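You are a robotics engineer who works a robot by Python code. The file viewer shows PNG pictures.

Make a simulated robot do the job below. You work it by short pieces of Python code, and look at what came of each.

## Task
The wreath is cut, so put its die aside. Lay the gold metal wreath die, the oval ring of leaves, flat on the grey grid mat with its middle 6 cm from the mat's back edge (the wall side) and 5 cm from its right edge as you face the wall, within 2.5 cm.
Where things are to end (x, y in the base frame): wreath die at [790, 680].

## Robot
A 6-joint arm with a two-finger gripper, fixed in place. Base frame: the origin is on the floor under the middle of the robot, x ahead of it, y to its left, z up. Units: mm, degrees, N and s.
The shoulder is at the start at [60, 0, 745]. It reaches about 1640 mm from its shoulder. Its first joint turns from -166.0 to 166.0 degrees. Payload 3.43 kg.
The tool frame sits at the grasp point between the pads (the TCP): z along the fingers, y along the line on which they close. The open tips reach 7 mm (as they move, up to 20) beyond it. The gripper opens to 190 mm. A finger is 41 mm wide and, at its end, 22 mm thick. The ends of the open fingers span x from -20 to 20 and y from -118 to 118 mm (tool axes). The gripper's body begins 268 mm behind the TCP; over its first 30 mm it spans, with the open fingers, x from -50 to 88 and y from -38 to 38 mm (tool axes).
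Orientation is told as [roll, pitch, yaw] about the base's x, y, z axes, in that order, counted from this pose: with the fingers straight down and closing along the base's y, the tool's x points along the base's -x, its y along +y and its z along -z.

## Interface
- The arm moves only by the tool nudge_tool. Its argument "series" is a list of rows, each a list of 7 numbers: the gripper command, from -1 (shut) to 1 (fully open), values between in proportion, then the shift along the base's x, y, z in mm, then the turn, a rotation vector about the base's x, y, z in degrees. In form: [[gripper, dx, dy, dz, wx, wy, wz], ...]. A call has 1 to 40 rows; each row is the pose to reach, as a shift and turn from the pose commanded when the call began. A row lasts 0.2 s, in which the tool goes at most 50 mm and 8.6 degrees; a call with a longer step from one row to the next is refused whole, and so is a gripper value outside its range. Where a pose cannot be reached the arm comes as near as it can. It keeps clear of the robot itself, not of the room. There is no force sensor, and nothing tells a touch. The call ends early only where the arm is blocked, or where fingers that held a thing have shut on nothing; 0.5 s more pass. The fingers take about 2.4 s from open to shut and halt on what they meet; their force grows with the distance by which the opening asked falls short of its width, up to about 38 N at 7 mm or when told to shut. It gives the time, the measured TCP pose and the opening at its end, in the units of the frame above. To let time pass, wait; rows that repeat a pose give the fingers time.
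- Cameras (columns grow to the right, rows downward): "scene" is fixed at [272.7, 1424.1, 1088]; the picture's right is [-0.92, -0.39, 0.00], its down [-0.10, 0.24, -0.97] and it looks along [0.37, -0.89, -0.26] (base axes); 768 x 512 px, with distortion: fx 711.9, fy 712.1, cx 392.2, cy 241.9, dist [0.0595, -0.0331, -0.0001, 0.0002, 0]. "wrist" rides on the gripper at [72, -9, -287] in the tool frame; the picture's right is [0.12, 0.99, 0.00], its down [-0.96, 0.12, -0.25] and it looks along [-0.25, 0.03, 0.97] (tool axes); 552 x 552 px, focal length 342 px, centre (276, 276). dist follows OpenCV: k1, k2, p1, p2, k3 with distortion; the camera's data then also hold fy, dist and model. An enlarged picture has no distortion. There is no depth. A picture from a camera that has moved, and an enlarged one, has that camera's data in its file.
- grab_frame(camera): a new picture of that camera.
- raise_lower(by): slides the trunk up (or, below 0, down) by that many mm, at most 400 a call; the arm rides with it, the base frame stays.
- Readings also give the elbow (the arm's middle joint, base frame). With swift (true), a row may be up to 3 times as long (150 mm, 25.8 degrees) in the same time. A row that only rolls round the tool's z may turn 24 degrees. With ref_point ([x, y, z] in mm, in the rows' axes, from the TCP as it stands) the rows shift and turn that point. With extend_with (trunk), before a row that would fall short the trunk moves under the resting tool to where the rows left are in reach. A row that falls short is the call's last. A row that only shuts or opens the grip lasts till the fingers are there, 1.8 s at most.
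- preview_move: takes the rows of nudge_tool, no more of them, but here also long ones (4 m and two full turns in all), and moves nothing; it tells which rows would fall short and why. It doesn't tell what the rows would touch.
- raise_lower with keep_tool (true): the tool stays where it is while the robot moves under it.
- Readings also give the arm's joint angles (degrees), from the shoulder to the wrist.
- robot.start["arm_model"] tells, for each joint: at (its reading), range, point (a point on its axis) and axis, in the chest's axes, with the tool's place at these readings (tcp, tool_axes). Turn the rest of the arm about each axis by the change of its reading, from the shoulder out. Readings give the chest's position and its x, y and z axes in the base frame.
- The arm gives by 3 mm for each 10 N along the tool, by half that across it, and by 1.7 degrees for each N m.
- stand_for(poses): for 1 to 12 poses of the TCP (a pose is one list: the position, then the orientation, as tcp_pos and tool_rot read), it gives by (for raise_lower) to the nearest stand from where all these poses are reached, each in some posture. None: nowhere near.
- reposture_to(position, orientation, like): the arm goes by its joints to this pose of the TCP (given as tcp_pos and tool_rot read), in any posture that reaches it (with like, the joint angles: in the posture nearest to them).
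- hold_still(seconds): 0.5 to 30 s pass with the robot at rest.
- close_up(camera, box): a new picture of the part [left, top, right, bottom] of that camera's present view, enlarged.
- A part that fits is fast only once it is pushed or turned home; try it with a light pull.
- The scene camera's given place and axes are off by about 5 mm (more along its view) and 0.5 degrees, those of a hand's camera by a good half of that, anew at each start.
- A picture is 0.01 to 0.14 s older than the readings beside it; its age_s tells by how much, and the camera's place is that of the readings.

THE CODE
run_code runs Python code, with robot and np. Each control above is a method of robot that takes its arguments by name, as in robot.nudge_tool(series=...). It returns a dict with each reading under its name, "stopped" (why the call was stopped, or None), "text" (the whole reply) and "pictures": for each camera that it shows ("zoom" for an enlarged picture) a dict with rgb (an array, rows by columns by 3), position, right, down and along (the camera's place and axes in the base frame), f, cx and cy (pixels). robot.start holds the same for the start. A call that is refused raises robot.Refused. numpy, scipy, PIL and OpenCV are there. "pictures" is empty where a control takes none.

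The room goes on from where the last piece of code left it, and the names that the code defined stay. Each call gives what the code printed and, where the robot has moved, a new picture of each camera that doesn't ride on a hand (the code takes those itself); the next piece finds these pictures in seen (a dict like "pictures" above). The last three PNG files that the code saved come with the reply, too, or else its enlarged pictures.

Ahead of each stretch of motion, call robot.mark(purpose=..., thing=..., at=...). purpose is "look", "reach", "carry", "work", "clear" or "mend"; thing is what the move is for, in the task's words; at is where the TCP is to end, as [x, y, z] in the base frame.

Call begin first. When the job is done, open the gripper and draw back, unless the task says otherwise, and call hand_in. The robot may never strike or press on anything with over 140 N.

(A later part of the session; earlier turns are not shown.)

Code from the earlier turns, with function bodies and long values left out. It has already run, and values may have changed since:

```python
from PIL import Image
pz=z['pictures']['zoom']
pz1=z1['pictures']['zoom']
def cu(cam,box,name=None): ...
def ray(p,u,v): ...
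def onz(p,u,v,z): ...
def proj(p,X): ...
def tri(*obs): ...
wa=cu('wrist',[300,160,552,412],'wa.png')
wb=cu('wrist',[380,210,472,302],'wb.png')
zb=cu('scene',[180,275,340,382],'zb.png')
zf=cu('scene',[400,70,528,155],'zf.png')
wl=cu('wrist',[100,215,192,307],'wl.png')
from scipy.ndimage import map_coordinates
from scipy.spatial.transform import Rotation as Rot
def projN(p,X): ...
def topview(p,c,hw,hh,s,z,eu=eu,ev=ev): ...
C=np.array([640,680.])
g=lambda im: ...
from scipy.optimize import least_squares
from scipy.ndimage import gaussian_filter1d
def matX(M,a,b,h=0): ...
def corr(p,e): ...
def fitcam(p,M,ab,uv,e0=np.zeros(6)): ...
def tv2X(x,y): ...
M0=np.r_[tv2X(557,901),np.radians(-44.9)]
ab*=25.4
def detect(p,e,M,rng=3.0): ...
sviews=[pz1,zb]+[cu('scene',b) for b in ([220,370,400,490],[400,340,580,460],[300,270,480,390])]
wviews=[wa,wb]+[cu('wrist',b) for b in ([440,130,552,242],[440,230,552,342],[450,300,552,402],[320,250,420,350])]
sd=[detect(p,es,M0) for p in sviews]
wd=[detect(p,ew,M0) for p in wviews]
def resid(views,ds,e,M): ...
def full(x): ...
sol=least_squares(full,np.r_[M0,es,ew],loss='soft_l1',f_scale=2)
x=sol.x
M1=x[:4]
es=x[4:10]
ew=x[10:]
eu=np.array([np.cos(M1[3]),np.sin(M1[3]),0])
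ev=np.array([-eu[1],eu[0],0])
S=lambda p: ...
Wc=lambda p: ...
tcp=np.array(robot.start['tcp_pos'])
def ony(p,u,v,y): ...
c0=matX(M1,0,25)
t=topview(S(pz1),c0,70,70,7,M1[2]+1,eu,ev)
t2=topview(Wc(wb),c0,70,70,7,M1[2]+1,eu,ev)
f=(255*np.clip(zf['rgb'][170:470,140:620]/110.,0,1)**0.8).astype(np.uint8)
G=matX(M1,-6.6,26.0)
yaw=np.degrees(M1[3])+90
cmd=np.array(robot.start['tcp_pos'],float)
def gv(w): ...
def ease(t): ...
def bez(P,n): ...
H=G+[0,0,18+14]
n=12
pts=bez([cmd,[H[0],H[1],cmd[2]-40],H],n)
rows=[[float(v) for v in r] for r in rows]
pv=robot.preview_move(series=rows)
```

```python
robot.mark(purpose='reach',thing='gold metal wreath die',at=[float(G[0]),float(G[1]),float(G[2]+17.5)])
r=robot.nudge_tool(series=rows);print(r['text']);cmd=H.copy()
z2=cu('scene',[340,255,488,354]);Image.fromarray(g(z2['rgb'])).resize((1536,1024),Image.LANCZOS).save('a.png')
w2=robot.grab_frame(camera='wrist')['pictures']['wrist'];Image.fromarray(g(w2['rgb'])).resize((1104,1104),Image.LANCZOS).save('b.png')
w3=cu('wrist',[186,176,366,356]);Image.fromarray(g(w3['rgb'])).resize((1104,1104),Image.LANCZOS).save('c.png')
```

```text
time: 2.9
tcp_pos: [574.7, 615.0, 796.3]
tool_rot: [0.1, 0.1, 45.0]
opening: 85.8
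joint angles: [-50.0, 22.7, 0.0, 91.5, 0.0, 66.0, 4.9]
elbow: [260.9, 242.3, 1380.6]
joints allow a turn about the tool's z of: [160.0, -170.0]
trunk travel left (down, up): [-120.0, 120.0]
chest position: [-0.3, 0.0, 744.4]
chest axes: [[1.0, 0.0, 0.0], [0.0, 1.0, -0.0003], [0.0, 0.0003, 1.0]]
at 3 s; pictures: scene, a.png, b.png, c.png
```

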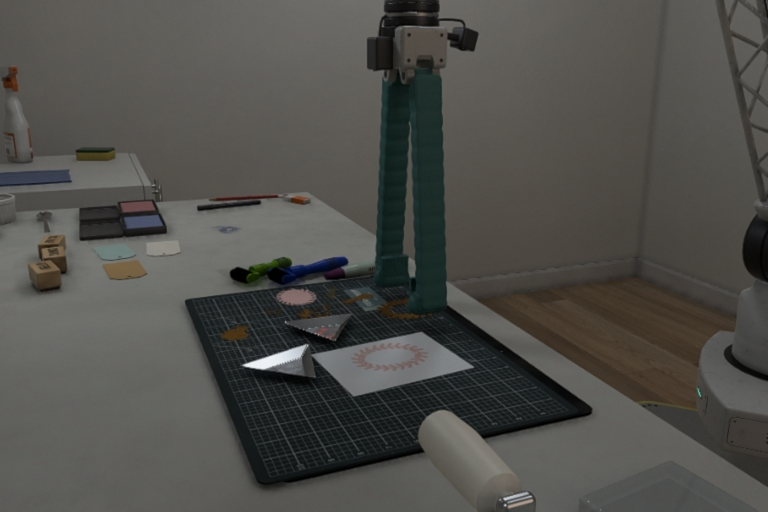

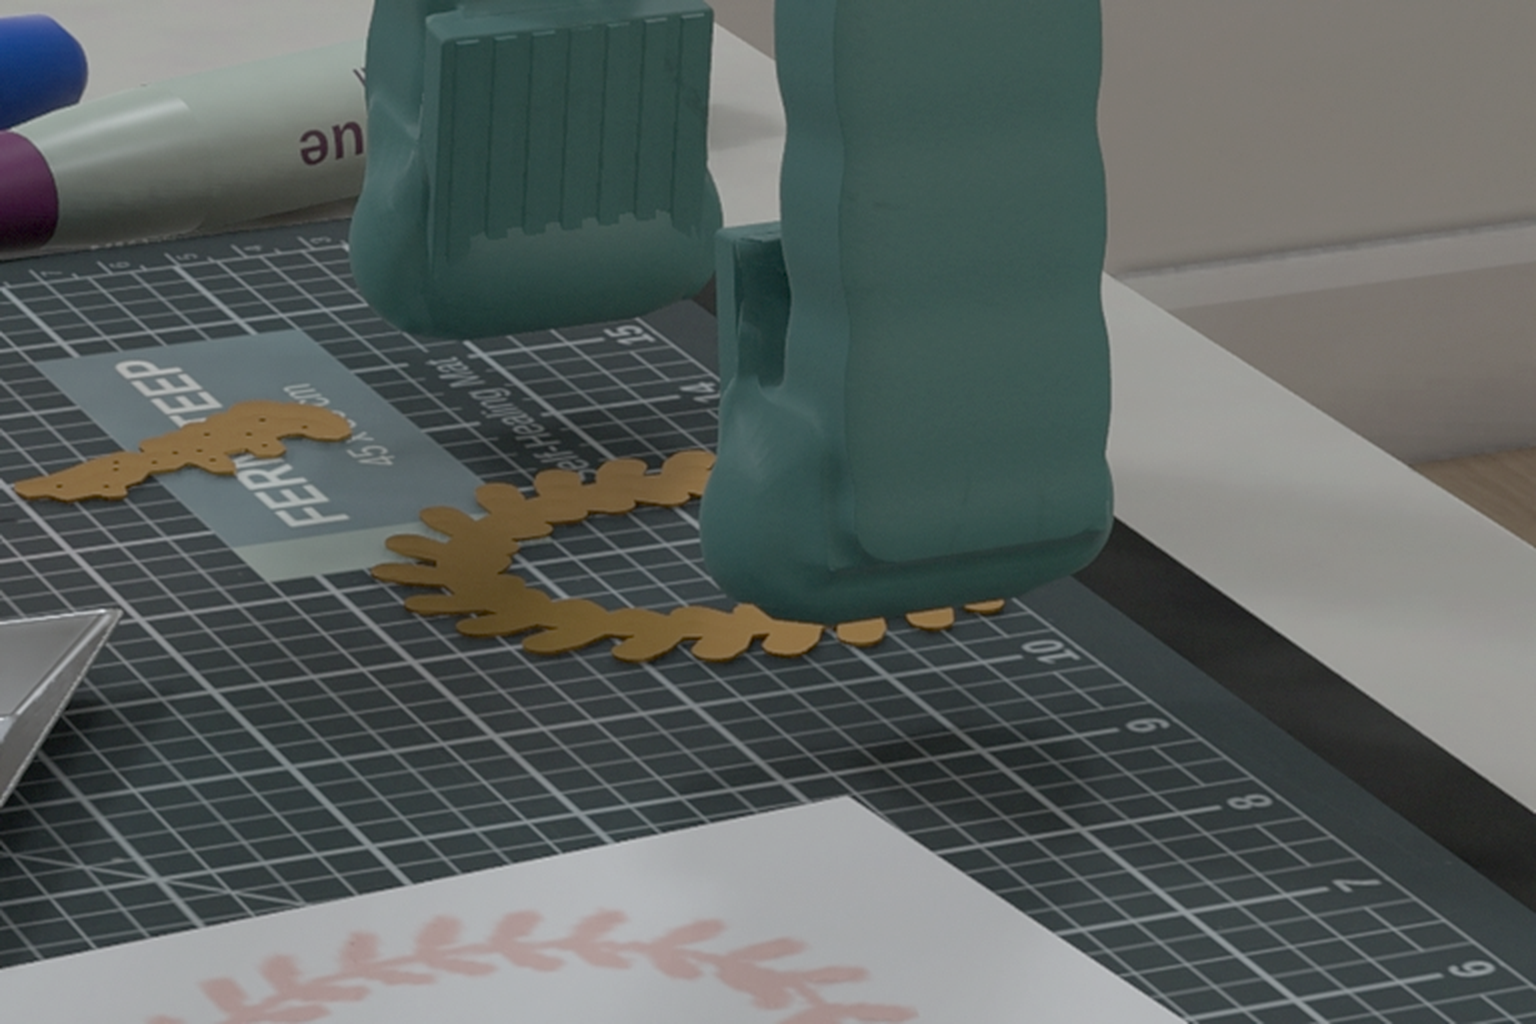

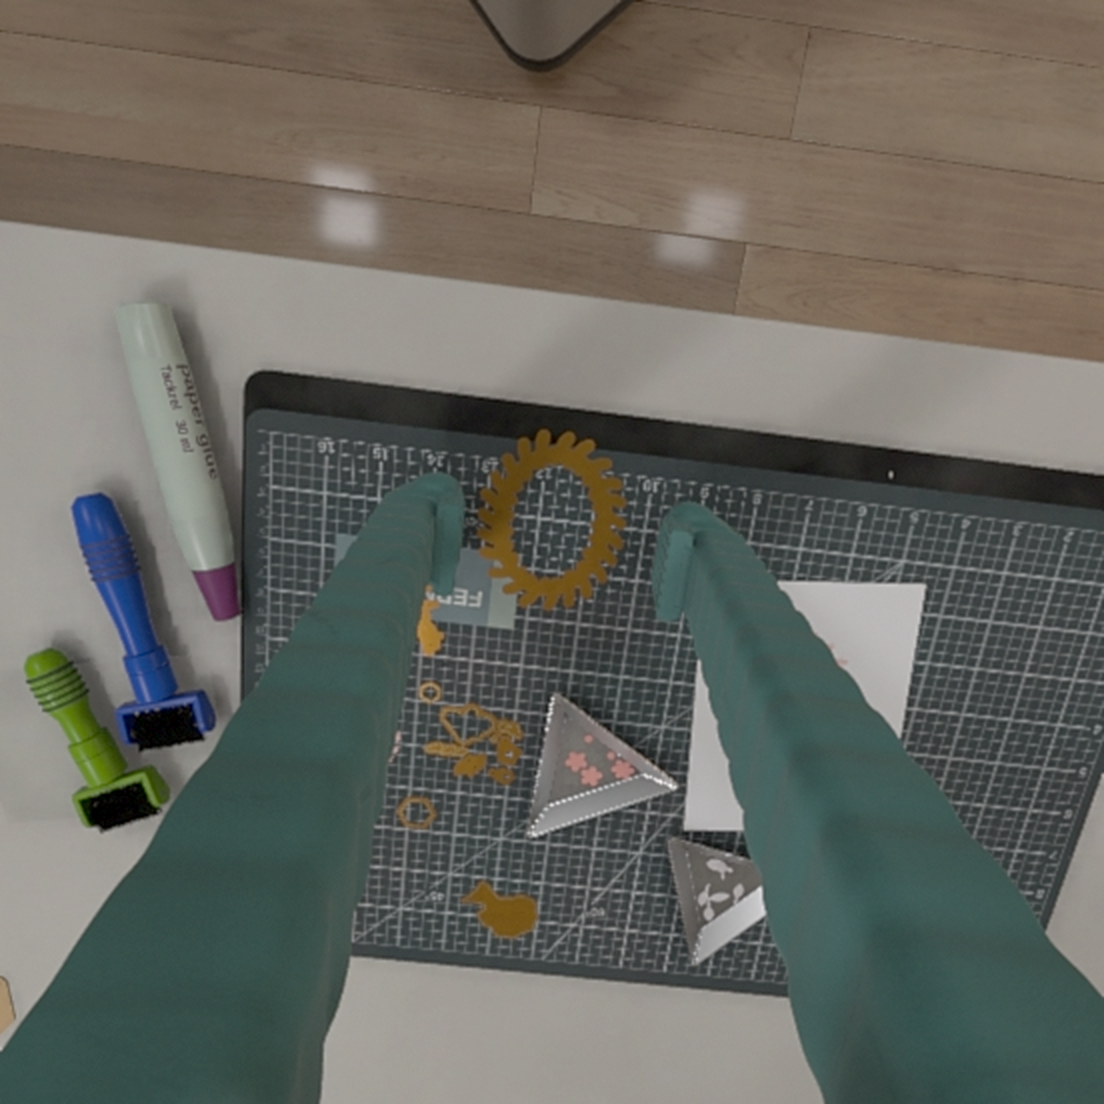

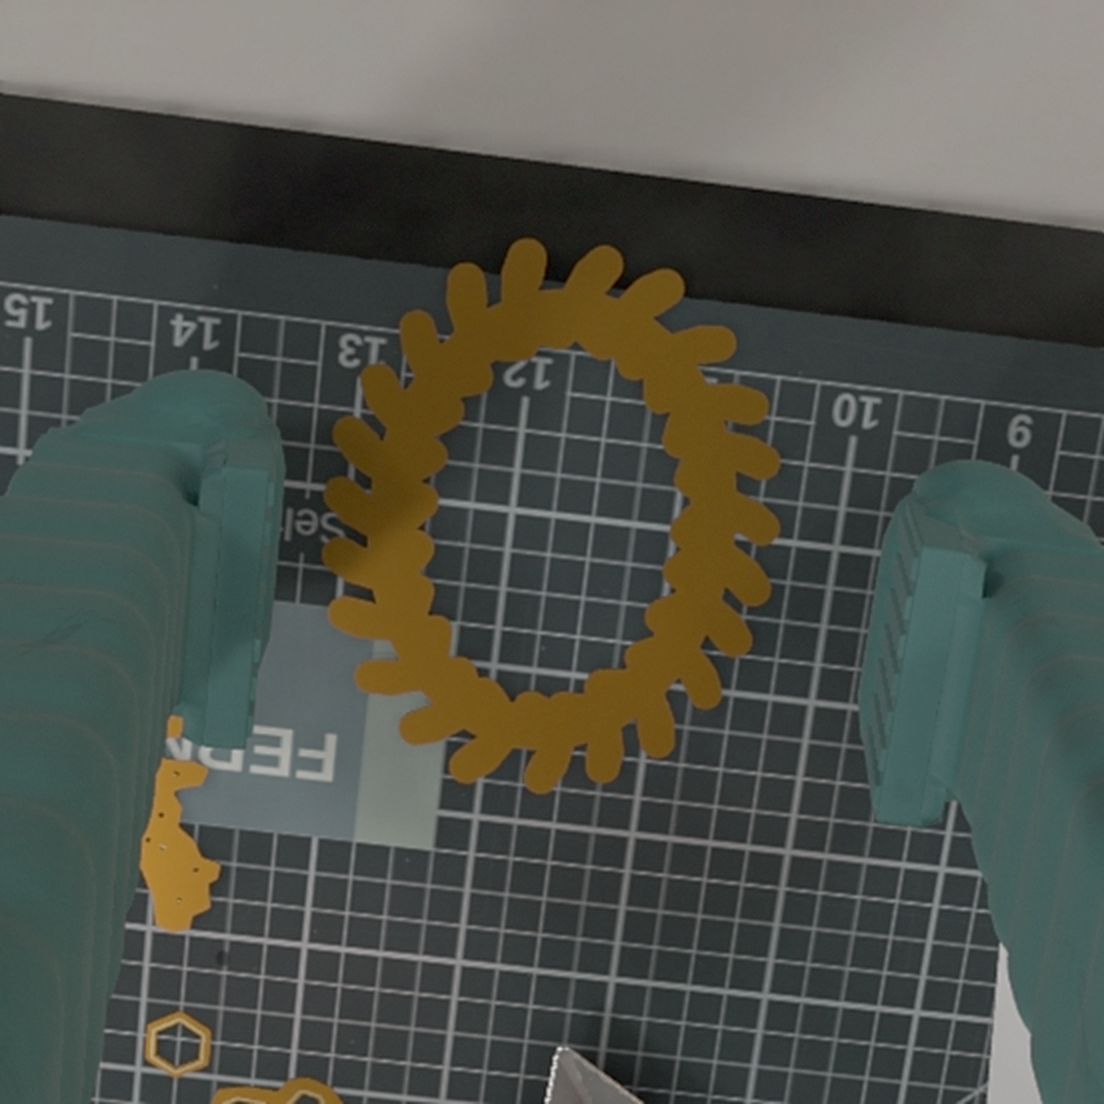

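```python
def calw(views,e0):
    e=e0.copy()
    for it in range(2):
        ds=[detect(p,e,M1) for p in views]
        e=least_squares(lambda e:np.r_[resid(views,ds,e,M1)/0.3,e[:3]/5,e[3:]/0.5],e,loss='soft_l1',f_scale=2).x
    print('cal',[len(d) for d in ds],e,resid(views,ds,e,M1).std())
    return e
def toM(X):
    d=np.array(X)-M1[:3]; return np.array([d@eu,d@ev,d[2]])
vs=[w3,cu('wrist',[190,330,370,510]),cu('wrist',[380,230,552,402]),cu('wrist',[110,190,230,310])]
e2=calw(vs,np.zeros(6))
tcp=np.array(r['tcp_pos']);print('tcp in mat',toM(tcp))
W3=corr(w3,e2)
for nm,a,b in [('far pad top +v',(443,41),(249,747)),('far pad top -v',(712,12),(270,472)),('near pad top +v',(718,231),(876,821))]:
    X,e=tri((S(z2),a[0]/2,a[1]/2),(W3,b[0]/2,b[1]/2));print(nm,toM(X),e)
def ona(p,u,v,a):
    o,d=ray(p,u,v); t=(a-(o-M1[:3])@eu)/(d@eu); return toM(o+d*t)
for a in (36,41,47): print(a,ona(S(z2),450/2,339/2,a),ona(S(z2),640/2,314/2,a))
for a in (-50,-55,-61): print(a,ona(S(z2),830/2,625/2,a),ona(S(z2),1020/2,595/2,a))
t=topview(corr(w2,e2),matX(M1,10,140),160,180,3,M1[2],eu,ev);Image.fromarray(g(t)).save('t1.png')
t=topview(S(zb),matX(M1,70,220),90,90,5,M1[2],eu,ev);Image.fromarray(g(t)).save('t2.png')
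print(toM([790,680,766.3]))
```

```text
Traceback (most recent call last):
  File "code10", line 12, in <module>
    e2=calw(vs,np.zeros(6))
  File "code10", line 6, in calw
    e=least_squares(lambda e:np.r_[resid(views,ds,e,M1)/0.3,e[:3]/5,e[3:]/0.5],e,loss='soft_l1',f_scale=2).x
      ~~~~~~~~~~~~~^^^^^^^^^^^^^^^^^^^^^^^^^^^^^^^^^^^^^^^^^^^^^^^^^^^^^^^^^^^^^^^^^^^^^^^^^^^^^^^^^^^^^^^
  File "code10", line 6, in <lambda>
    e=least_squares(lambda e:np.r_[resid(views,ds,e,M1)/0.3,e[:3]/5,e[3:]/0.5],e,loss='soft_l1',f_scale=2).x
                                   ~~~~~^^^^^^^^^^^^^^^
  File "code6", line 54, in resid
    return np.concatenate(r)
           ~~~~~~~~~~~~~~^^^
ValueError: need at least one array to concatenate
at 3 s; pictures: 025_zoom.png, 026_zoom.png, 027_zoom.png
```

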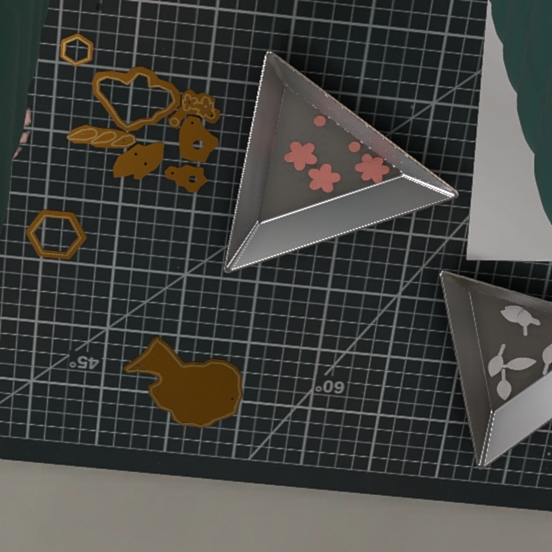

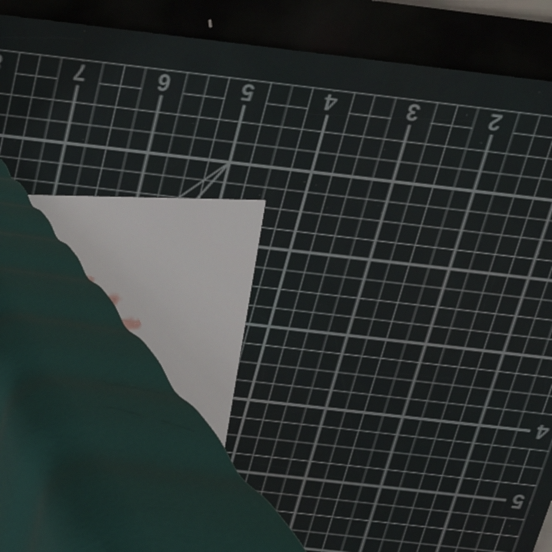

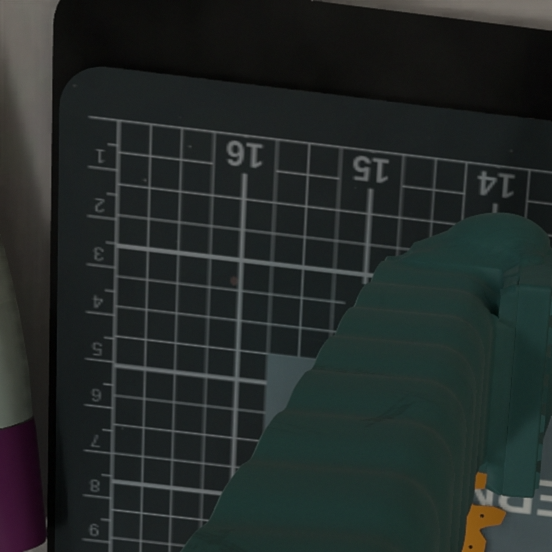

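```python
pts=[((12,1),(513,513)),((10,1),(841,550)),((10,4),(771,991)),((13,3),(313,861)),((14,4),(129,985)),((9,3),(948,860))]
for ij,uv in pts: print(ij,toM(onz(w3,uv[0]/2,uv[1]/2,M1[2]))/25.4+[12,0,0])
print({k:v for k,v in w3.items() if k!='rgb'})
print(toM(onz(vs[3],242,260,M1[2]))/25.4+[12,0,0],toM(onz(vs[2],231,161,M1[2]))/25.4+[12,0,0])
t=topview(w2,matX(M1,10,140),160,180,3,M1[2],eu,ev);Image.fromarray(g(t)).save('t1.png')
```

```text
(12, 1) [12.02  0.81  0.  ]
(10, 1) [9.99 0.8  0.  ]
(10, 4) [9.99 3.75 0.  ]
(13, 3) [13.02  3.21  0.  ]
(14, 4) [14.12  4.21  0.  ]
(9, 3) [9.   2.72 0.  ]
{'position': array([ 531.3,  558.8, 1086.2]), 'right': array([-0.79,  0.62,  0.  ]), 'down': array([0.6 , 0.76, 0.25]), 'along': array([ 0.15,  0.19, -0.97]), 'f': 1049.3, 'cx': 276.0, 'cy': 306.7, 'age_s': 0.022}
[16.02  0.8   0.  ] [5.02 0.77 0.  ]
at 3 s; pictures: t1.png
```

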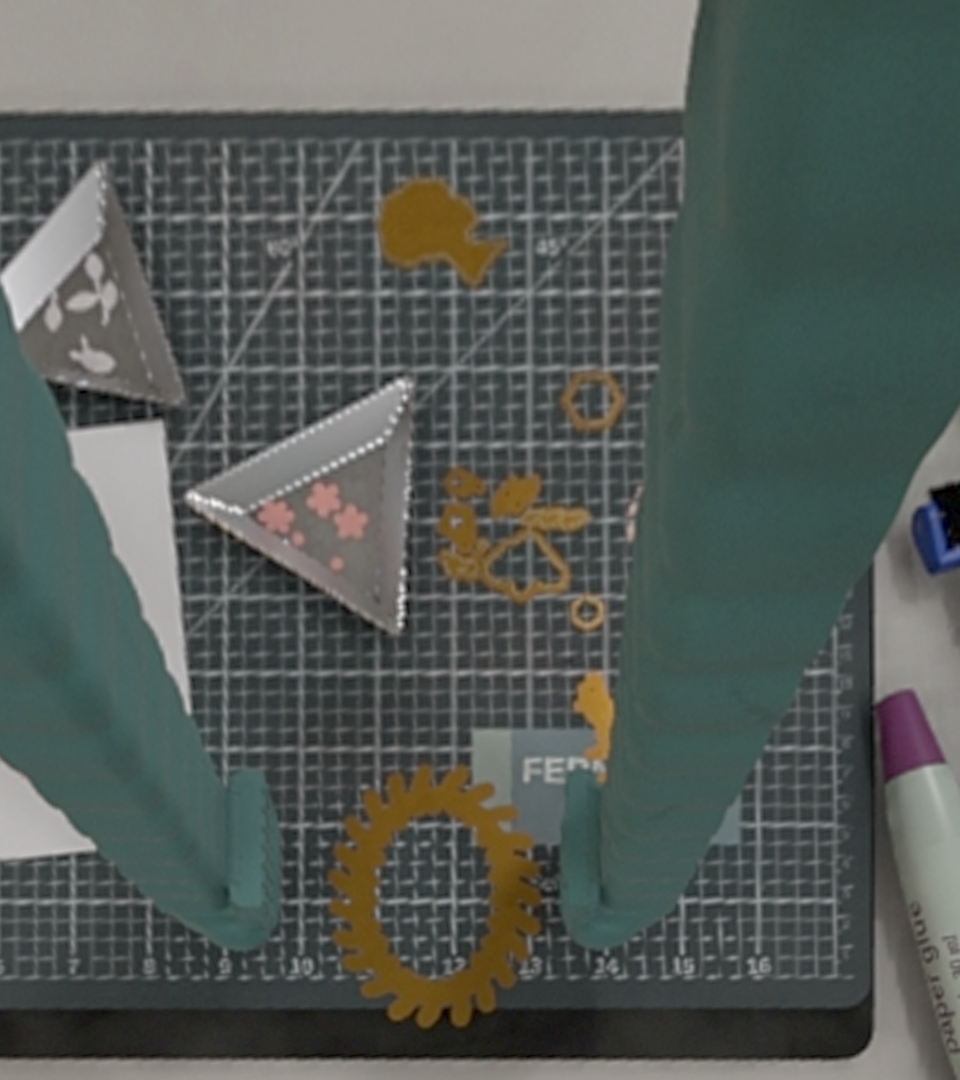

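```python
e2=calw(vs,np.r_[5.5*ev,0,0,0])
tcp=np.array(r['tcp_pos']);print('tcp in mat',toM(tcp))
W3=corr(w3,e2)
for nm,a,b in [('far pad top +v',(443,41),(249,747)),('far pad top -v',(712,12),(270,472)),('near pad top +v',(718,231),(876,821))]:
    X,e=tri((S(z2),a[0]/2,a[1]/2),(W3,b[0]/2,b[1]/2));print(nm,toM(X),e)
def ona(p,u,v,a):
    o,d=ray(p,u,v); t=(a-(o-M1[:3])@eu)/(d@eu); return toM(o+d*t)
for a in (36,41,47): print(a,ona(S(z2),450/2,339/2,a),ona(S(z2),640/2,314/2,a))
for a in (-50,-55,-61): print(a,ona(S(z2),830/2,625/2,a),ona(S(z2),1020/2,595/2,a))
t=topview(S(zb),matX(M1,70,220),90,90,5,M1[2],eu,ev);Image.fromarray(g(t)).save('t2.png')
print(toM([790,680,766.3]))
d=detect(z2,es,M1);print(len(d),resid([z2],[d],es,M1).std())
```

```text
cal [11, 23, 18, 2] [ 3.58  3.35 -0.1   0.17  0.05 -0.04] 0.11667431875929093
tcp in mat [-6.23 25.95 30.02]
far pad top +v [30.99 49.19 58.78] [0.237865586285907, 0.23786558628591975]
far pad top -v [31.3  12.33 58.64] [0.07672533796546074, 0.07672533796533701]
near pad top +v [-52.08  49.08  58.87] [0.2746154568905406, 0.2746154568907061]
36 [36.   46.31 17.43] [36.   19.79 17.49]
41 [41.   44.27 15.59] [41.   17.59 15.65]
47 [47.   41.82 13.38] [47.   14.95 13.45]
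-50 [-50.    32.58   7.13] [-50.     7.47   7.36]
-55 [-55.    34.95   9.25] [-55.    10.01   9.48]
-61 [-61.    37.79  11.79] [-61.    13.05  12.03]
[100.37 223.98   0.02]
14 0.12038474327320917
at 3 s; pictures: t2.png
```

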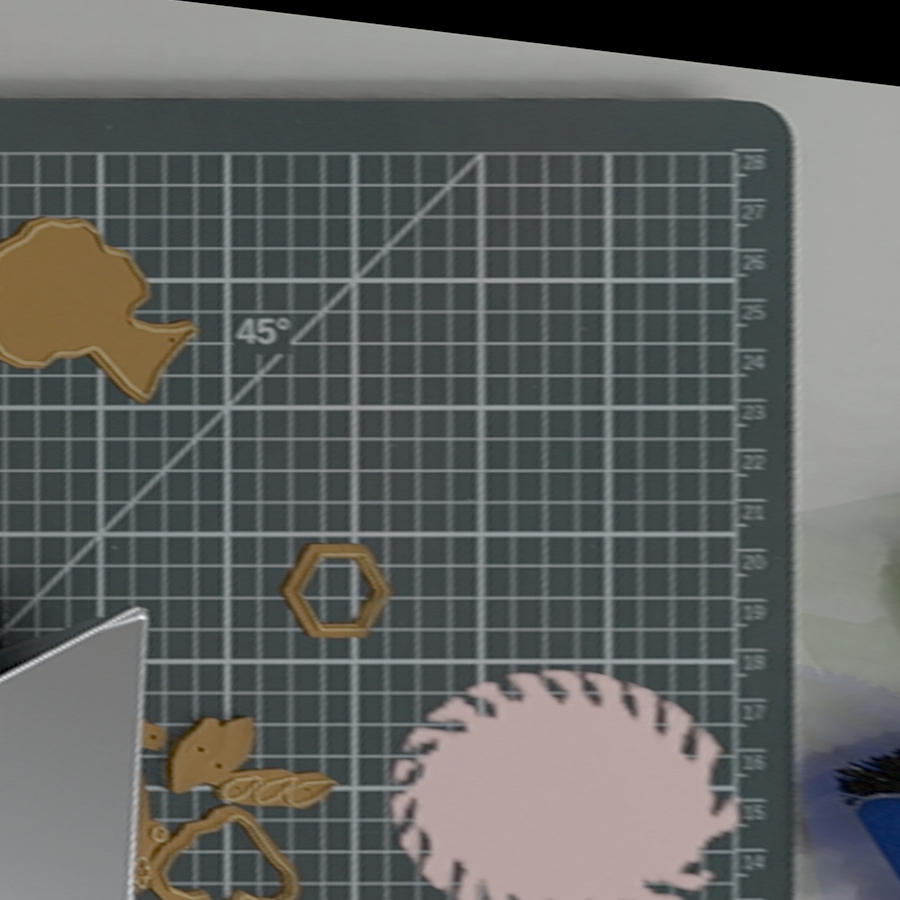

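```python
def go(path,ws,rots=None):
    global cmd
    rows=[[gv(w),*(np.array(p)-cmd),*(rots[i] if rots is not None else (0,0,0))] for i,(p,w) in enumerate(zip(path,ws))]
    r=robot.nudge_tool(series=[[float(v) for v in q] for q in rows]);cmd=np.array(path[-1],float)
    print('cmd',cmd,'| tcp',r['tcp_pos'],r['tool_rot'],'open',r['opening'],'stopped',r['stopped'],'t',r['time']);return r
def look(sb=[345,265,473,350],wbx=[206,196,346,336]):
    global zs,ws_
    zs=cu('scene',sb);Image.fromarray(g(zs['rgb'])).resize((1536,1024),Image.LANCZOS).save('a.png')
    ws_=cu('wrist',wbx);Image.fromarray(g(ws_['rgb'])).resize((1104,1104),Image.LANCZOS).save('c.png')
    print('wrist cam',ws_['position'],'tcp z from cam',ws_['position'][2]-287.9)
P=cmd+3.9*eu-4.2*ev;P[2]=783.0
robot.mark(purpose='reach',thing='gold metal wreath die',at=[float(v) for v in P])
path=[cmd+(P-cmd)*[0.6,0.6,0.25],cmd+(P-cmd)*[1,1,0.6],cmd+(P-cmd)*[1,1,0.87],P,P,P,P]
r=go(path,[86,86,86,86,78,71,68])
look()
```

```text
cmd [574.27 609.57 783.  ] | tcp [574.5, 609.7, 783.4] [0.1, 0.0, 45.0] open 66.5 stopped None t 5.6
wrist cam [ 530.7  552.8 1071.9] tcp z from cam 784.0000000000001
at 6 s; pictures: scene, a.png, c.png
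```

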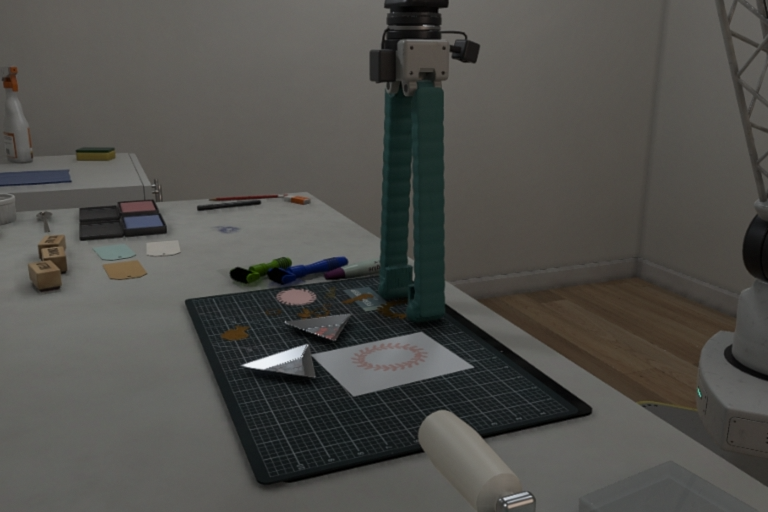

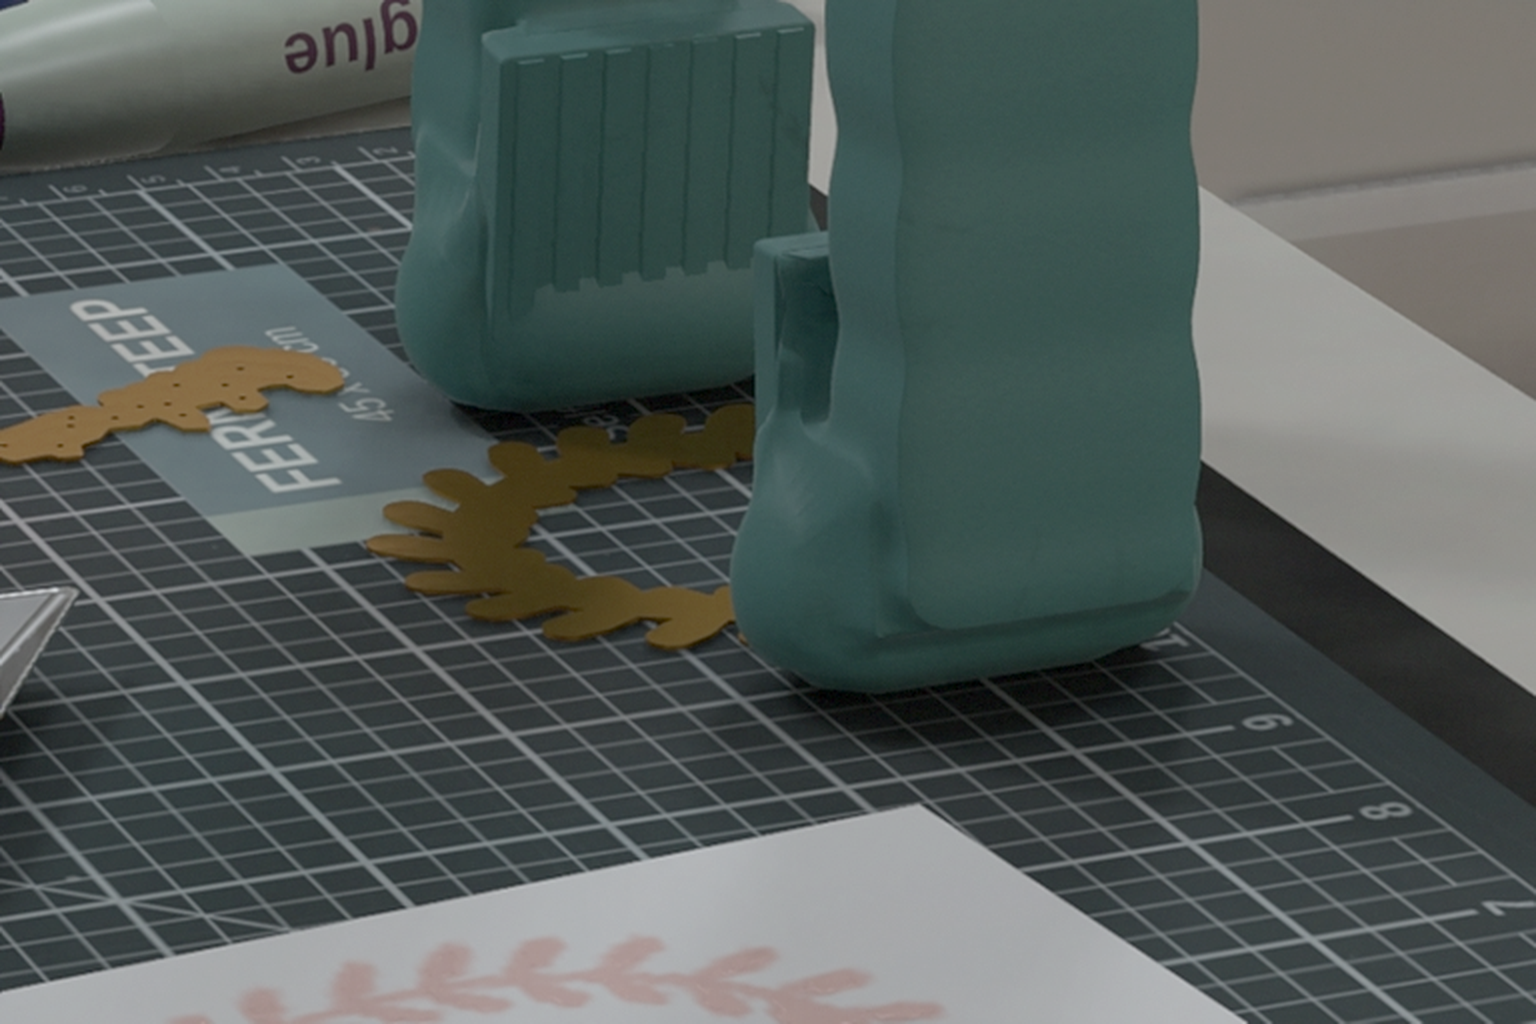

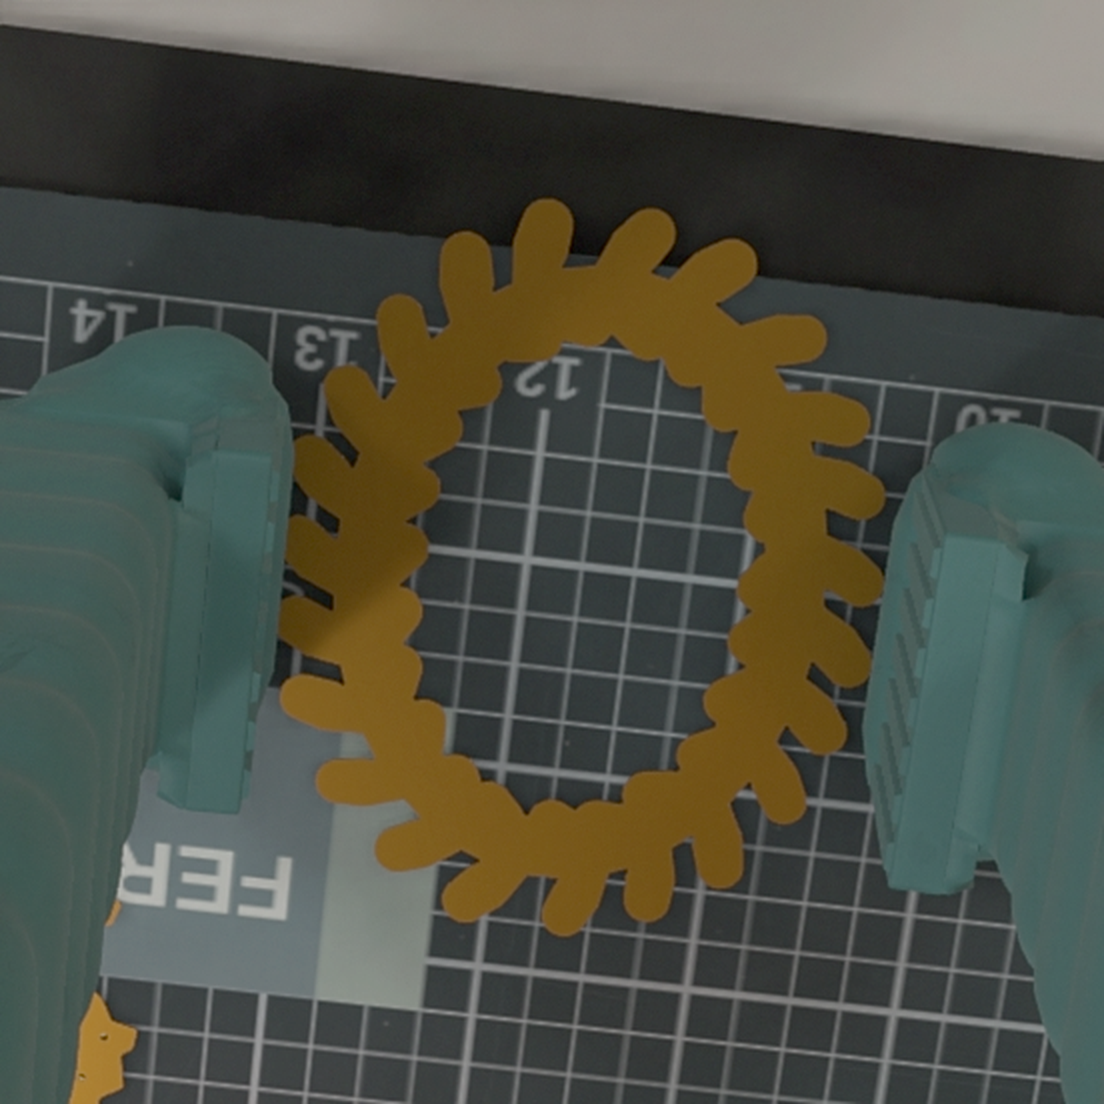

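```python
r=go([cmd,cmd],[62,62])
look()
```

```text
cmd [574.27 609.57 783.  ] | tcp [574.2, 610.2, 783.6] [0.1, 0.0, 45.0] open 60.9 stopped None t 6.6
wrist cam [ 530.4  553.3 1072.1] tcp z from cam 784.1999999999999
at 7 s; pictures: scene, a.png, c.png
```

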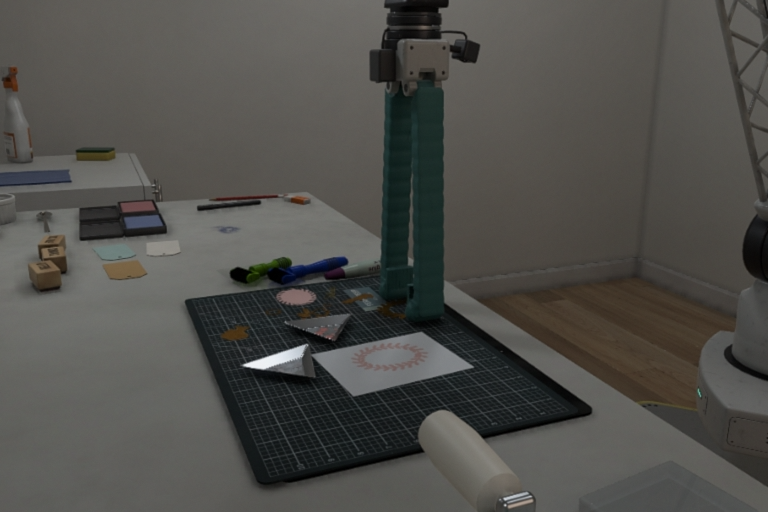

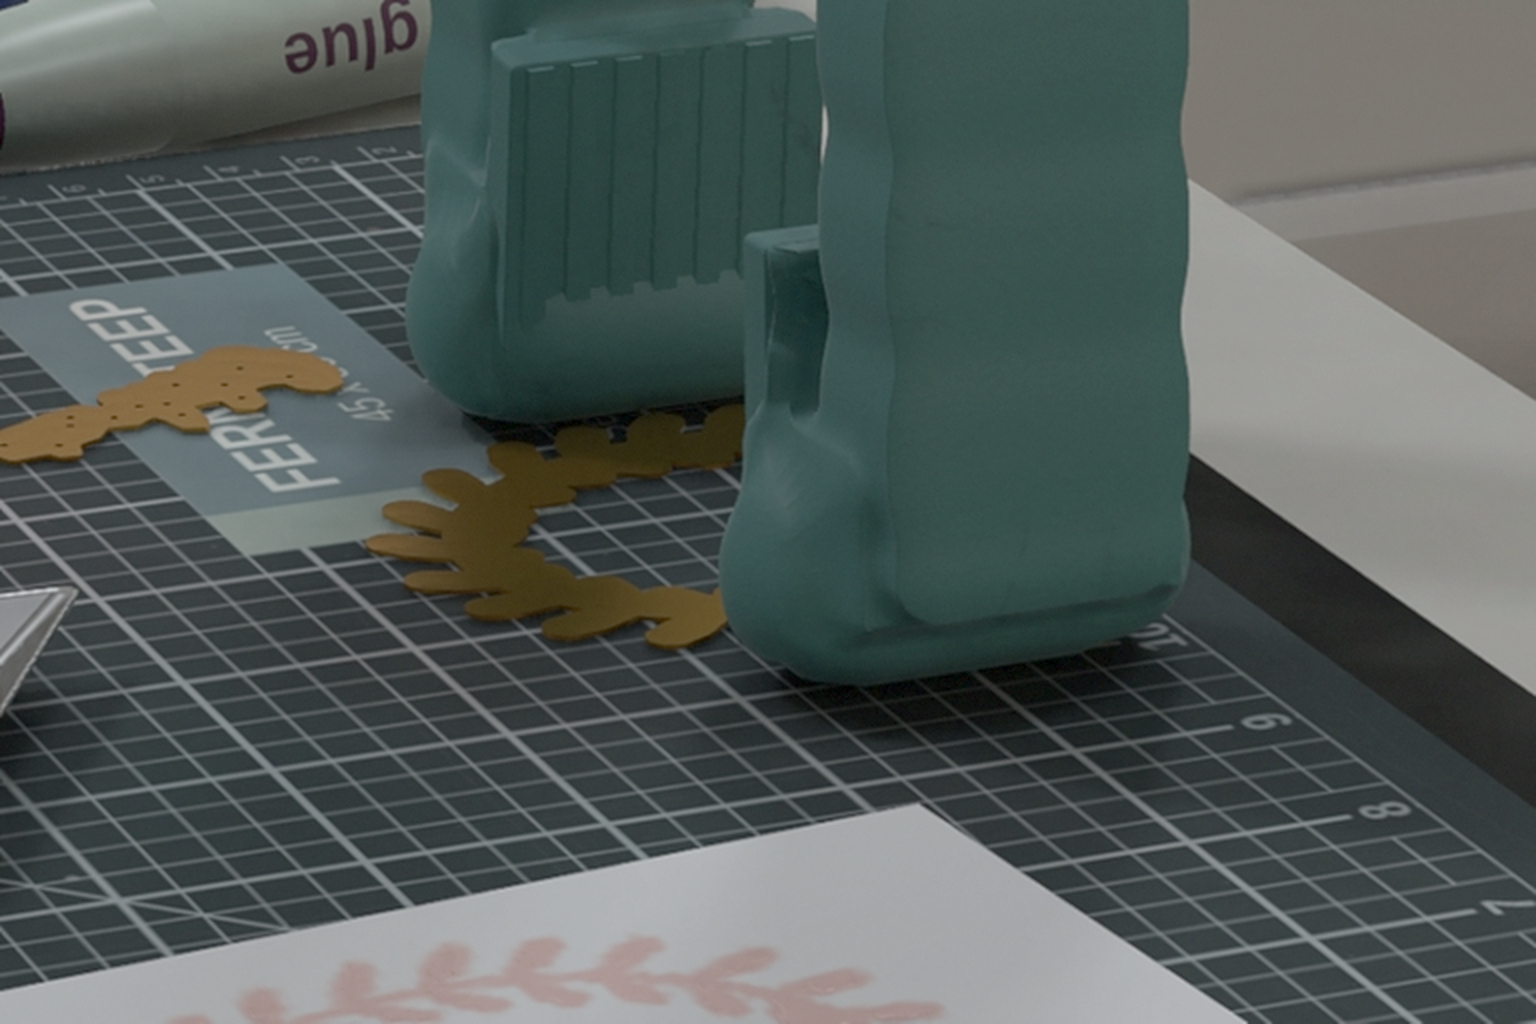

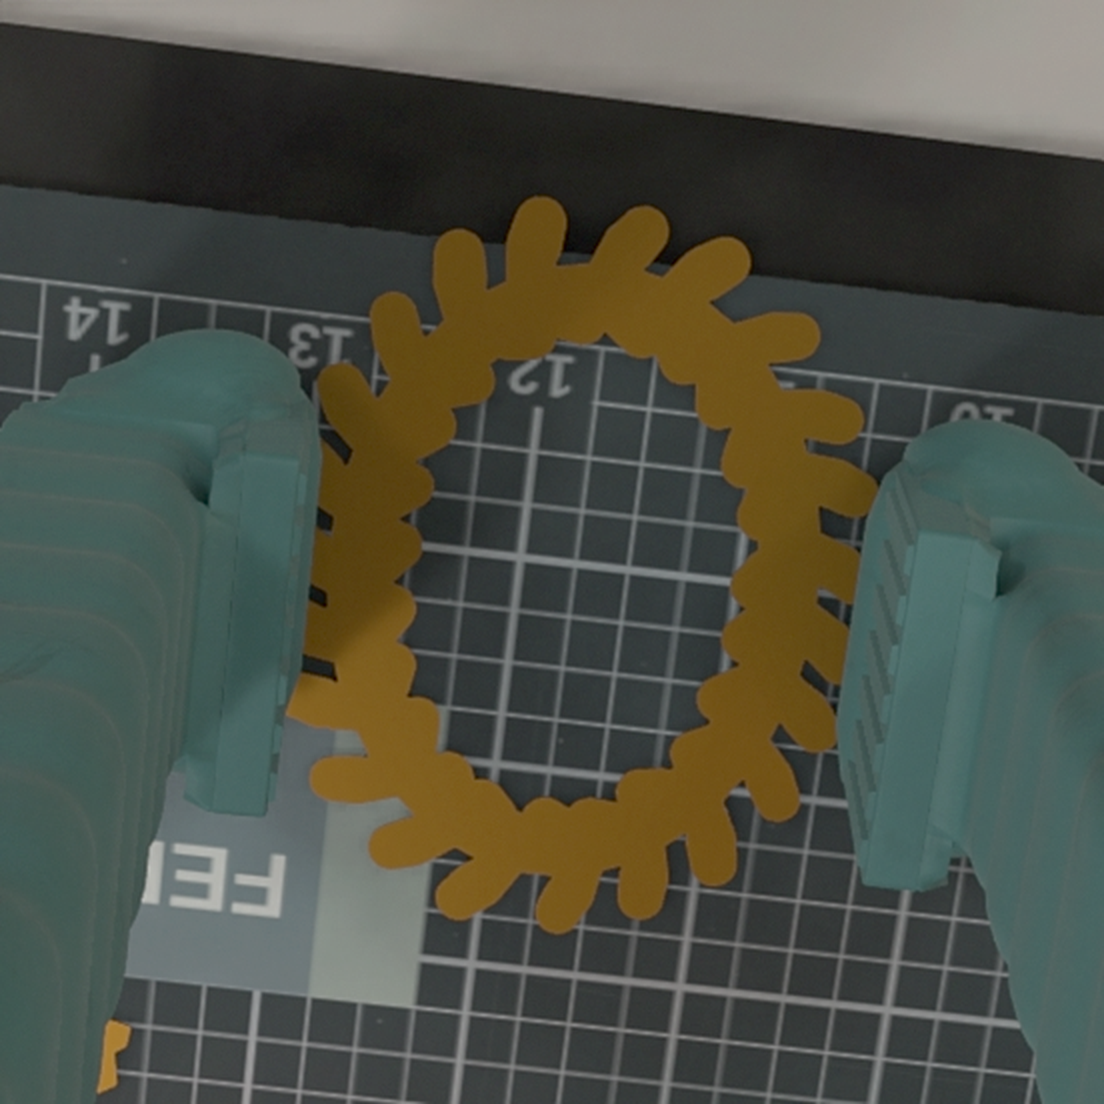

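```python
r=go([cmd,cmd],[56,56])
look()
```

```text
cmd [574.27 609.57 783.  ] | tcp [574.4, 610.2, 783.9] [0.2, 0.0, 45.0] open 54.2 stopped None t 7.7
wrist cam [ 531.8  552.3 1072.5] tcp z from cam 784.6
at 8 s; pictures: scene, a.png, c.png
```

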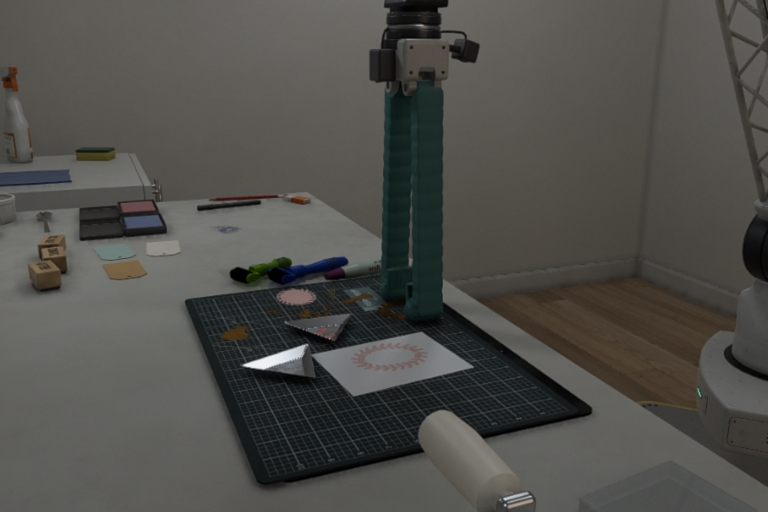

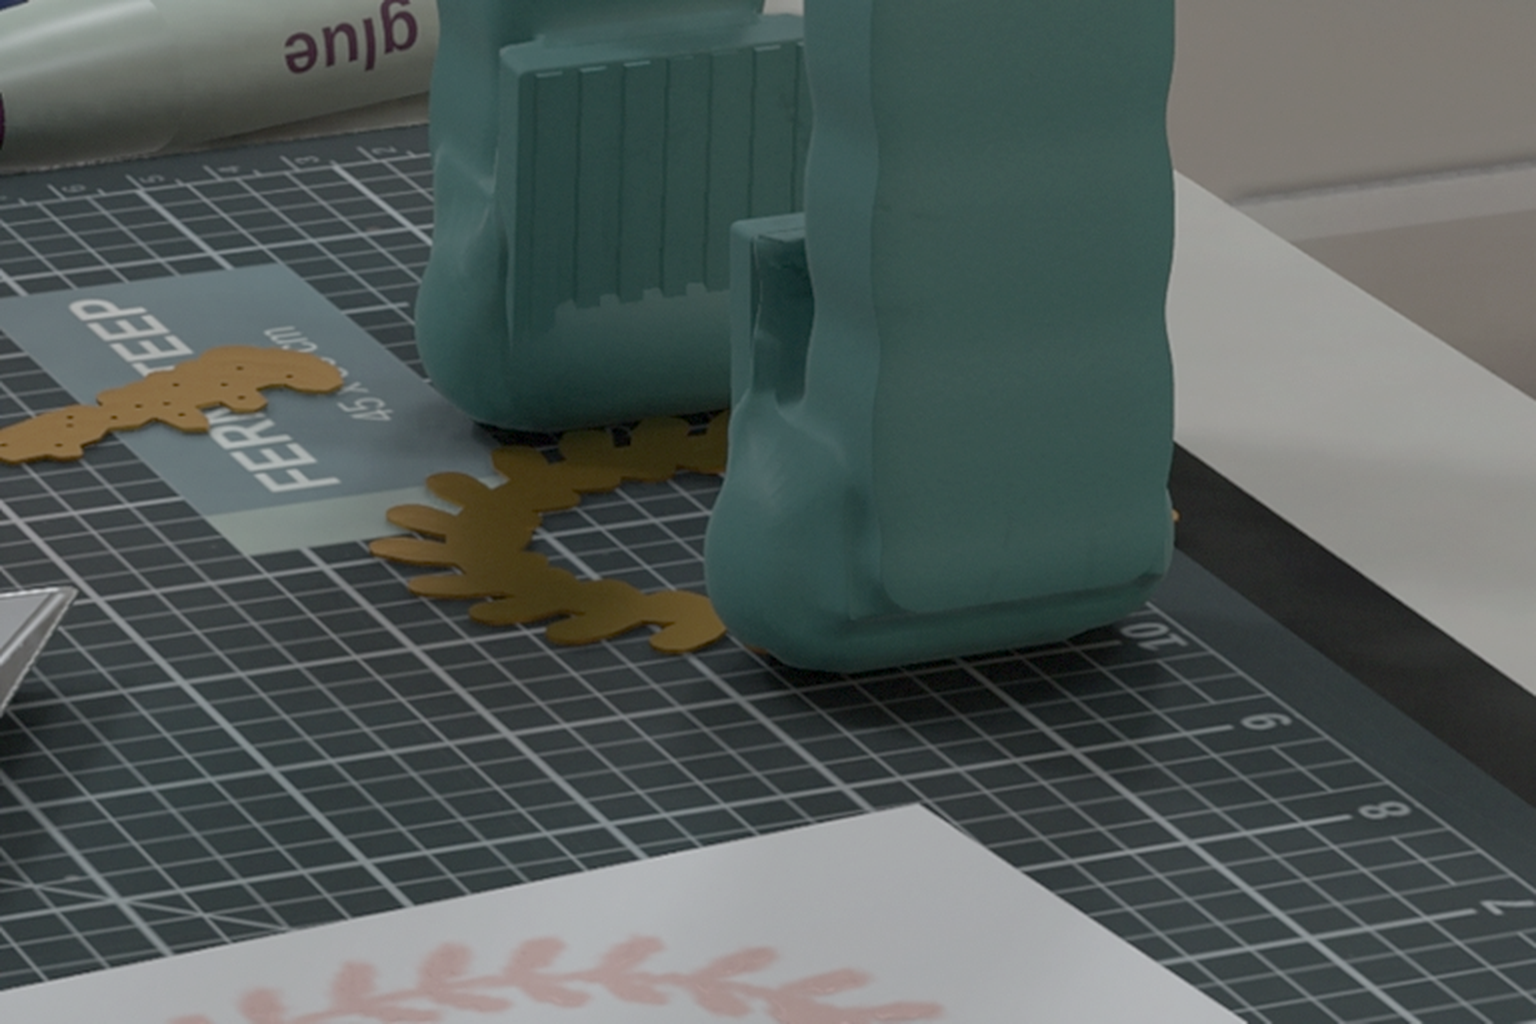

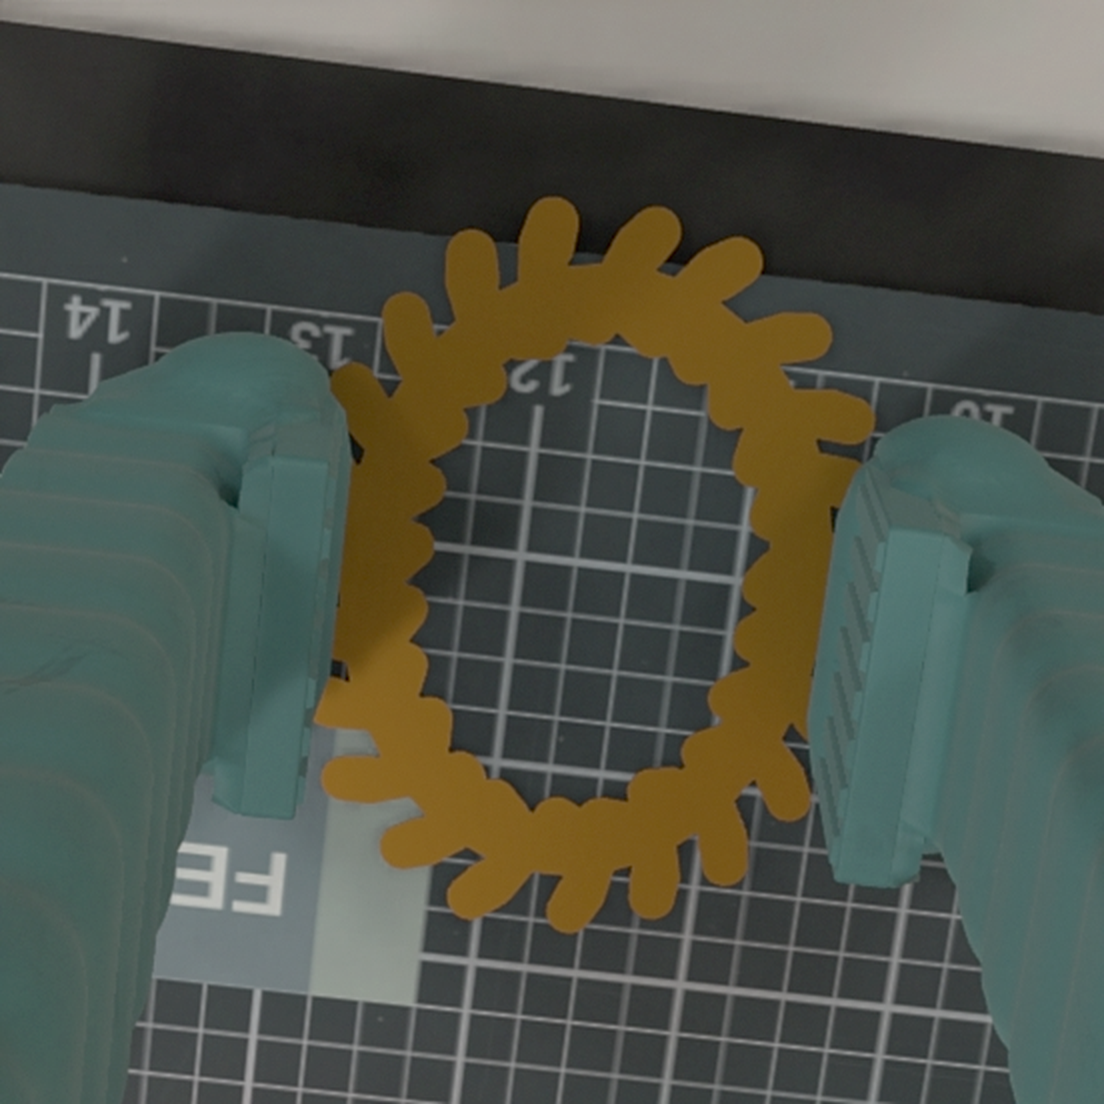

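```python
r=go([cmd,cmd],[51.5,51.5])
look()
```

```text
cmd [574.27 609.57 783.  ] | tcp [574.9, 609.3, 784.0] [0.3, 0.0, 45.1] open 50.7 stopped None t 8.8
wrist cam [ 531.8  551.8 1071.2] tcp z from cam 783.3000000000001
at 9 s; pictures: scene, a.png, c.png
```

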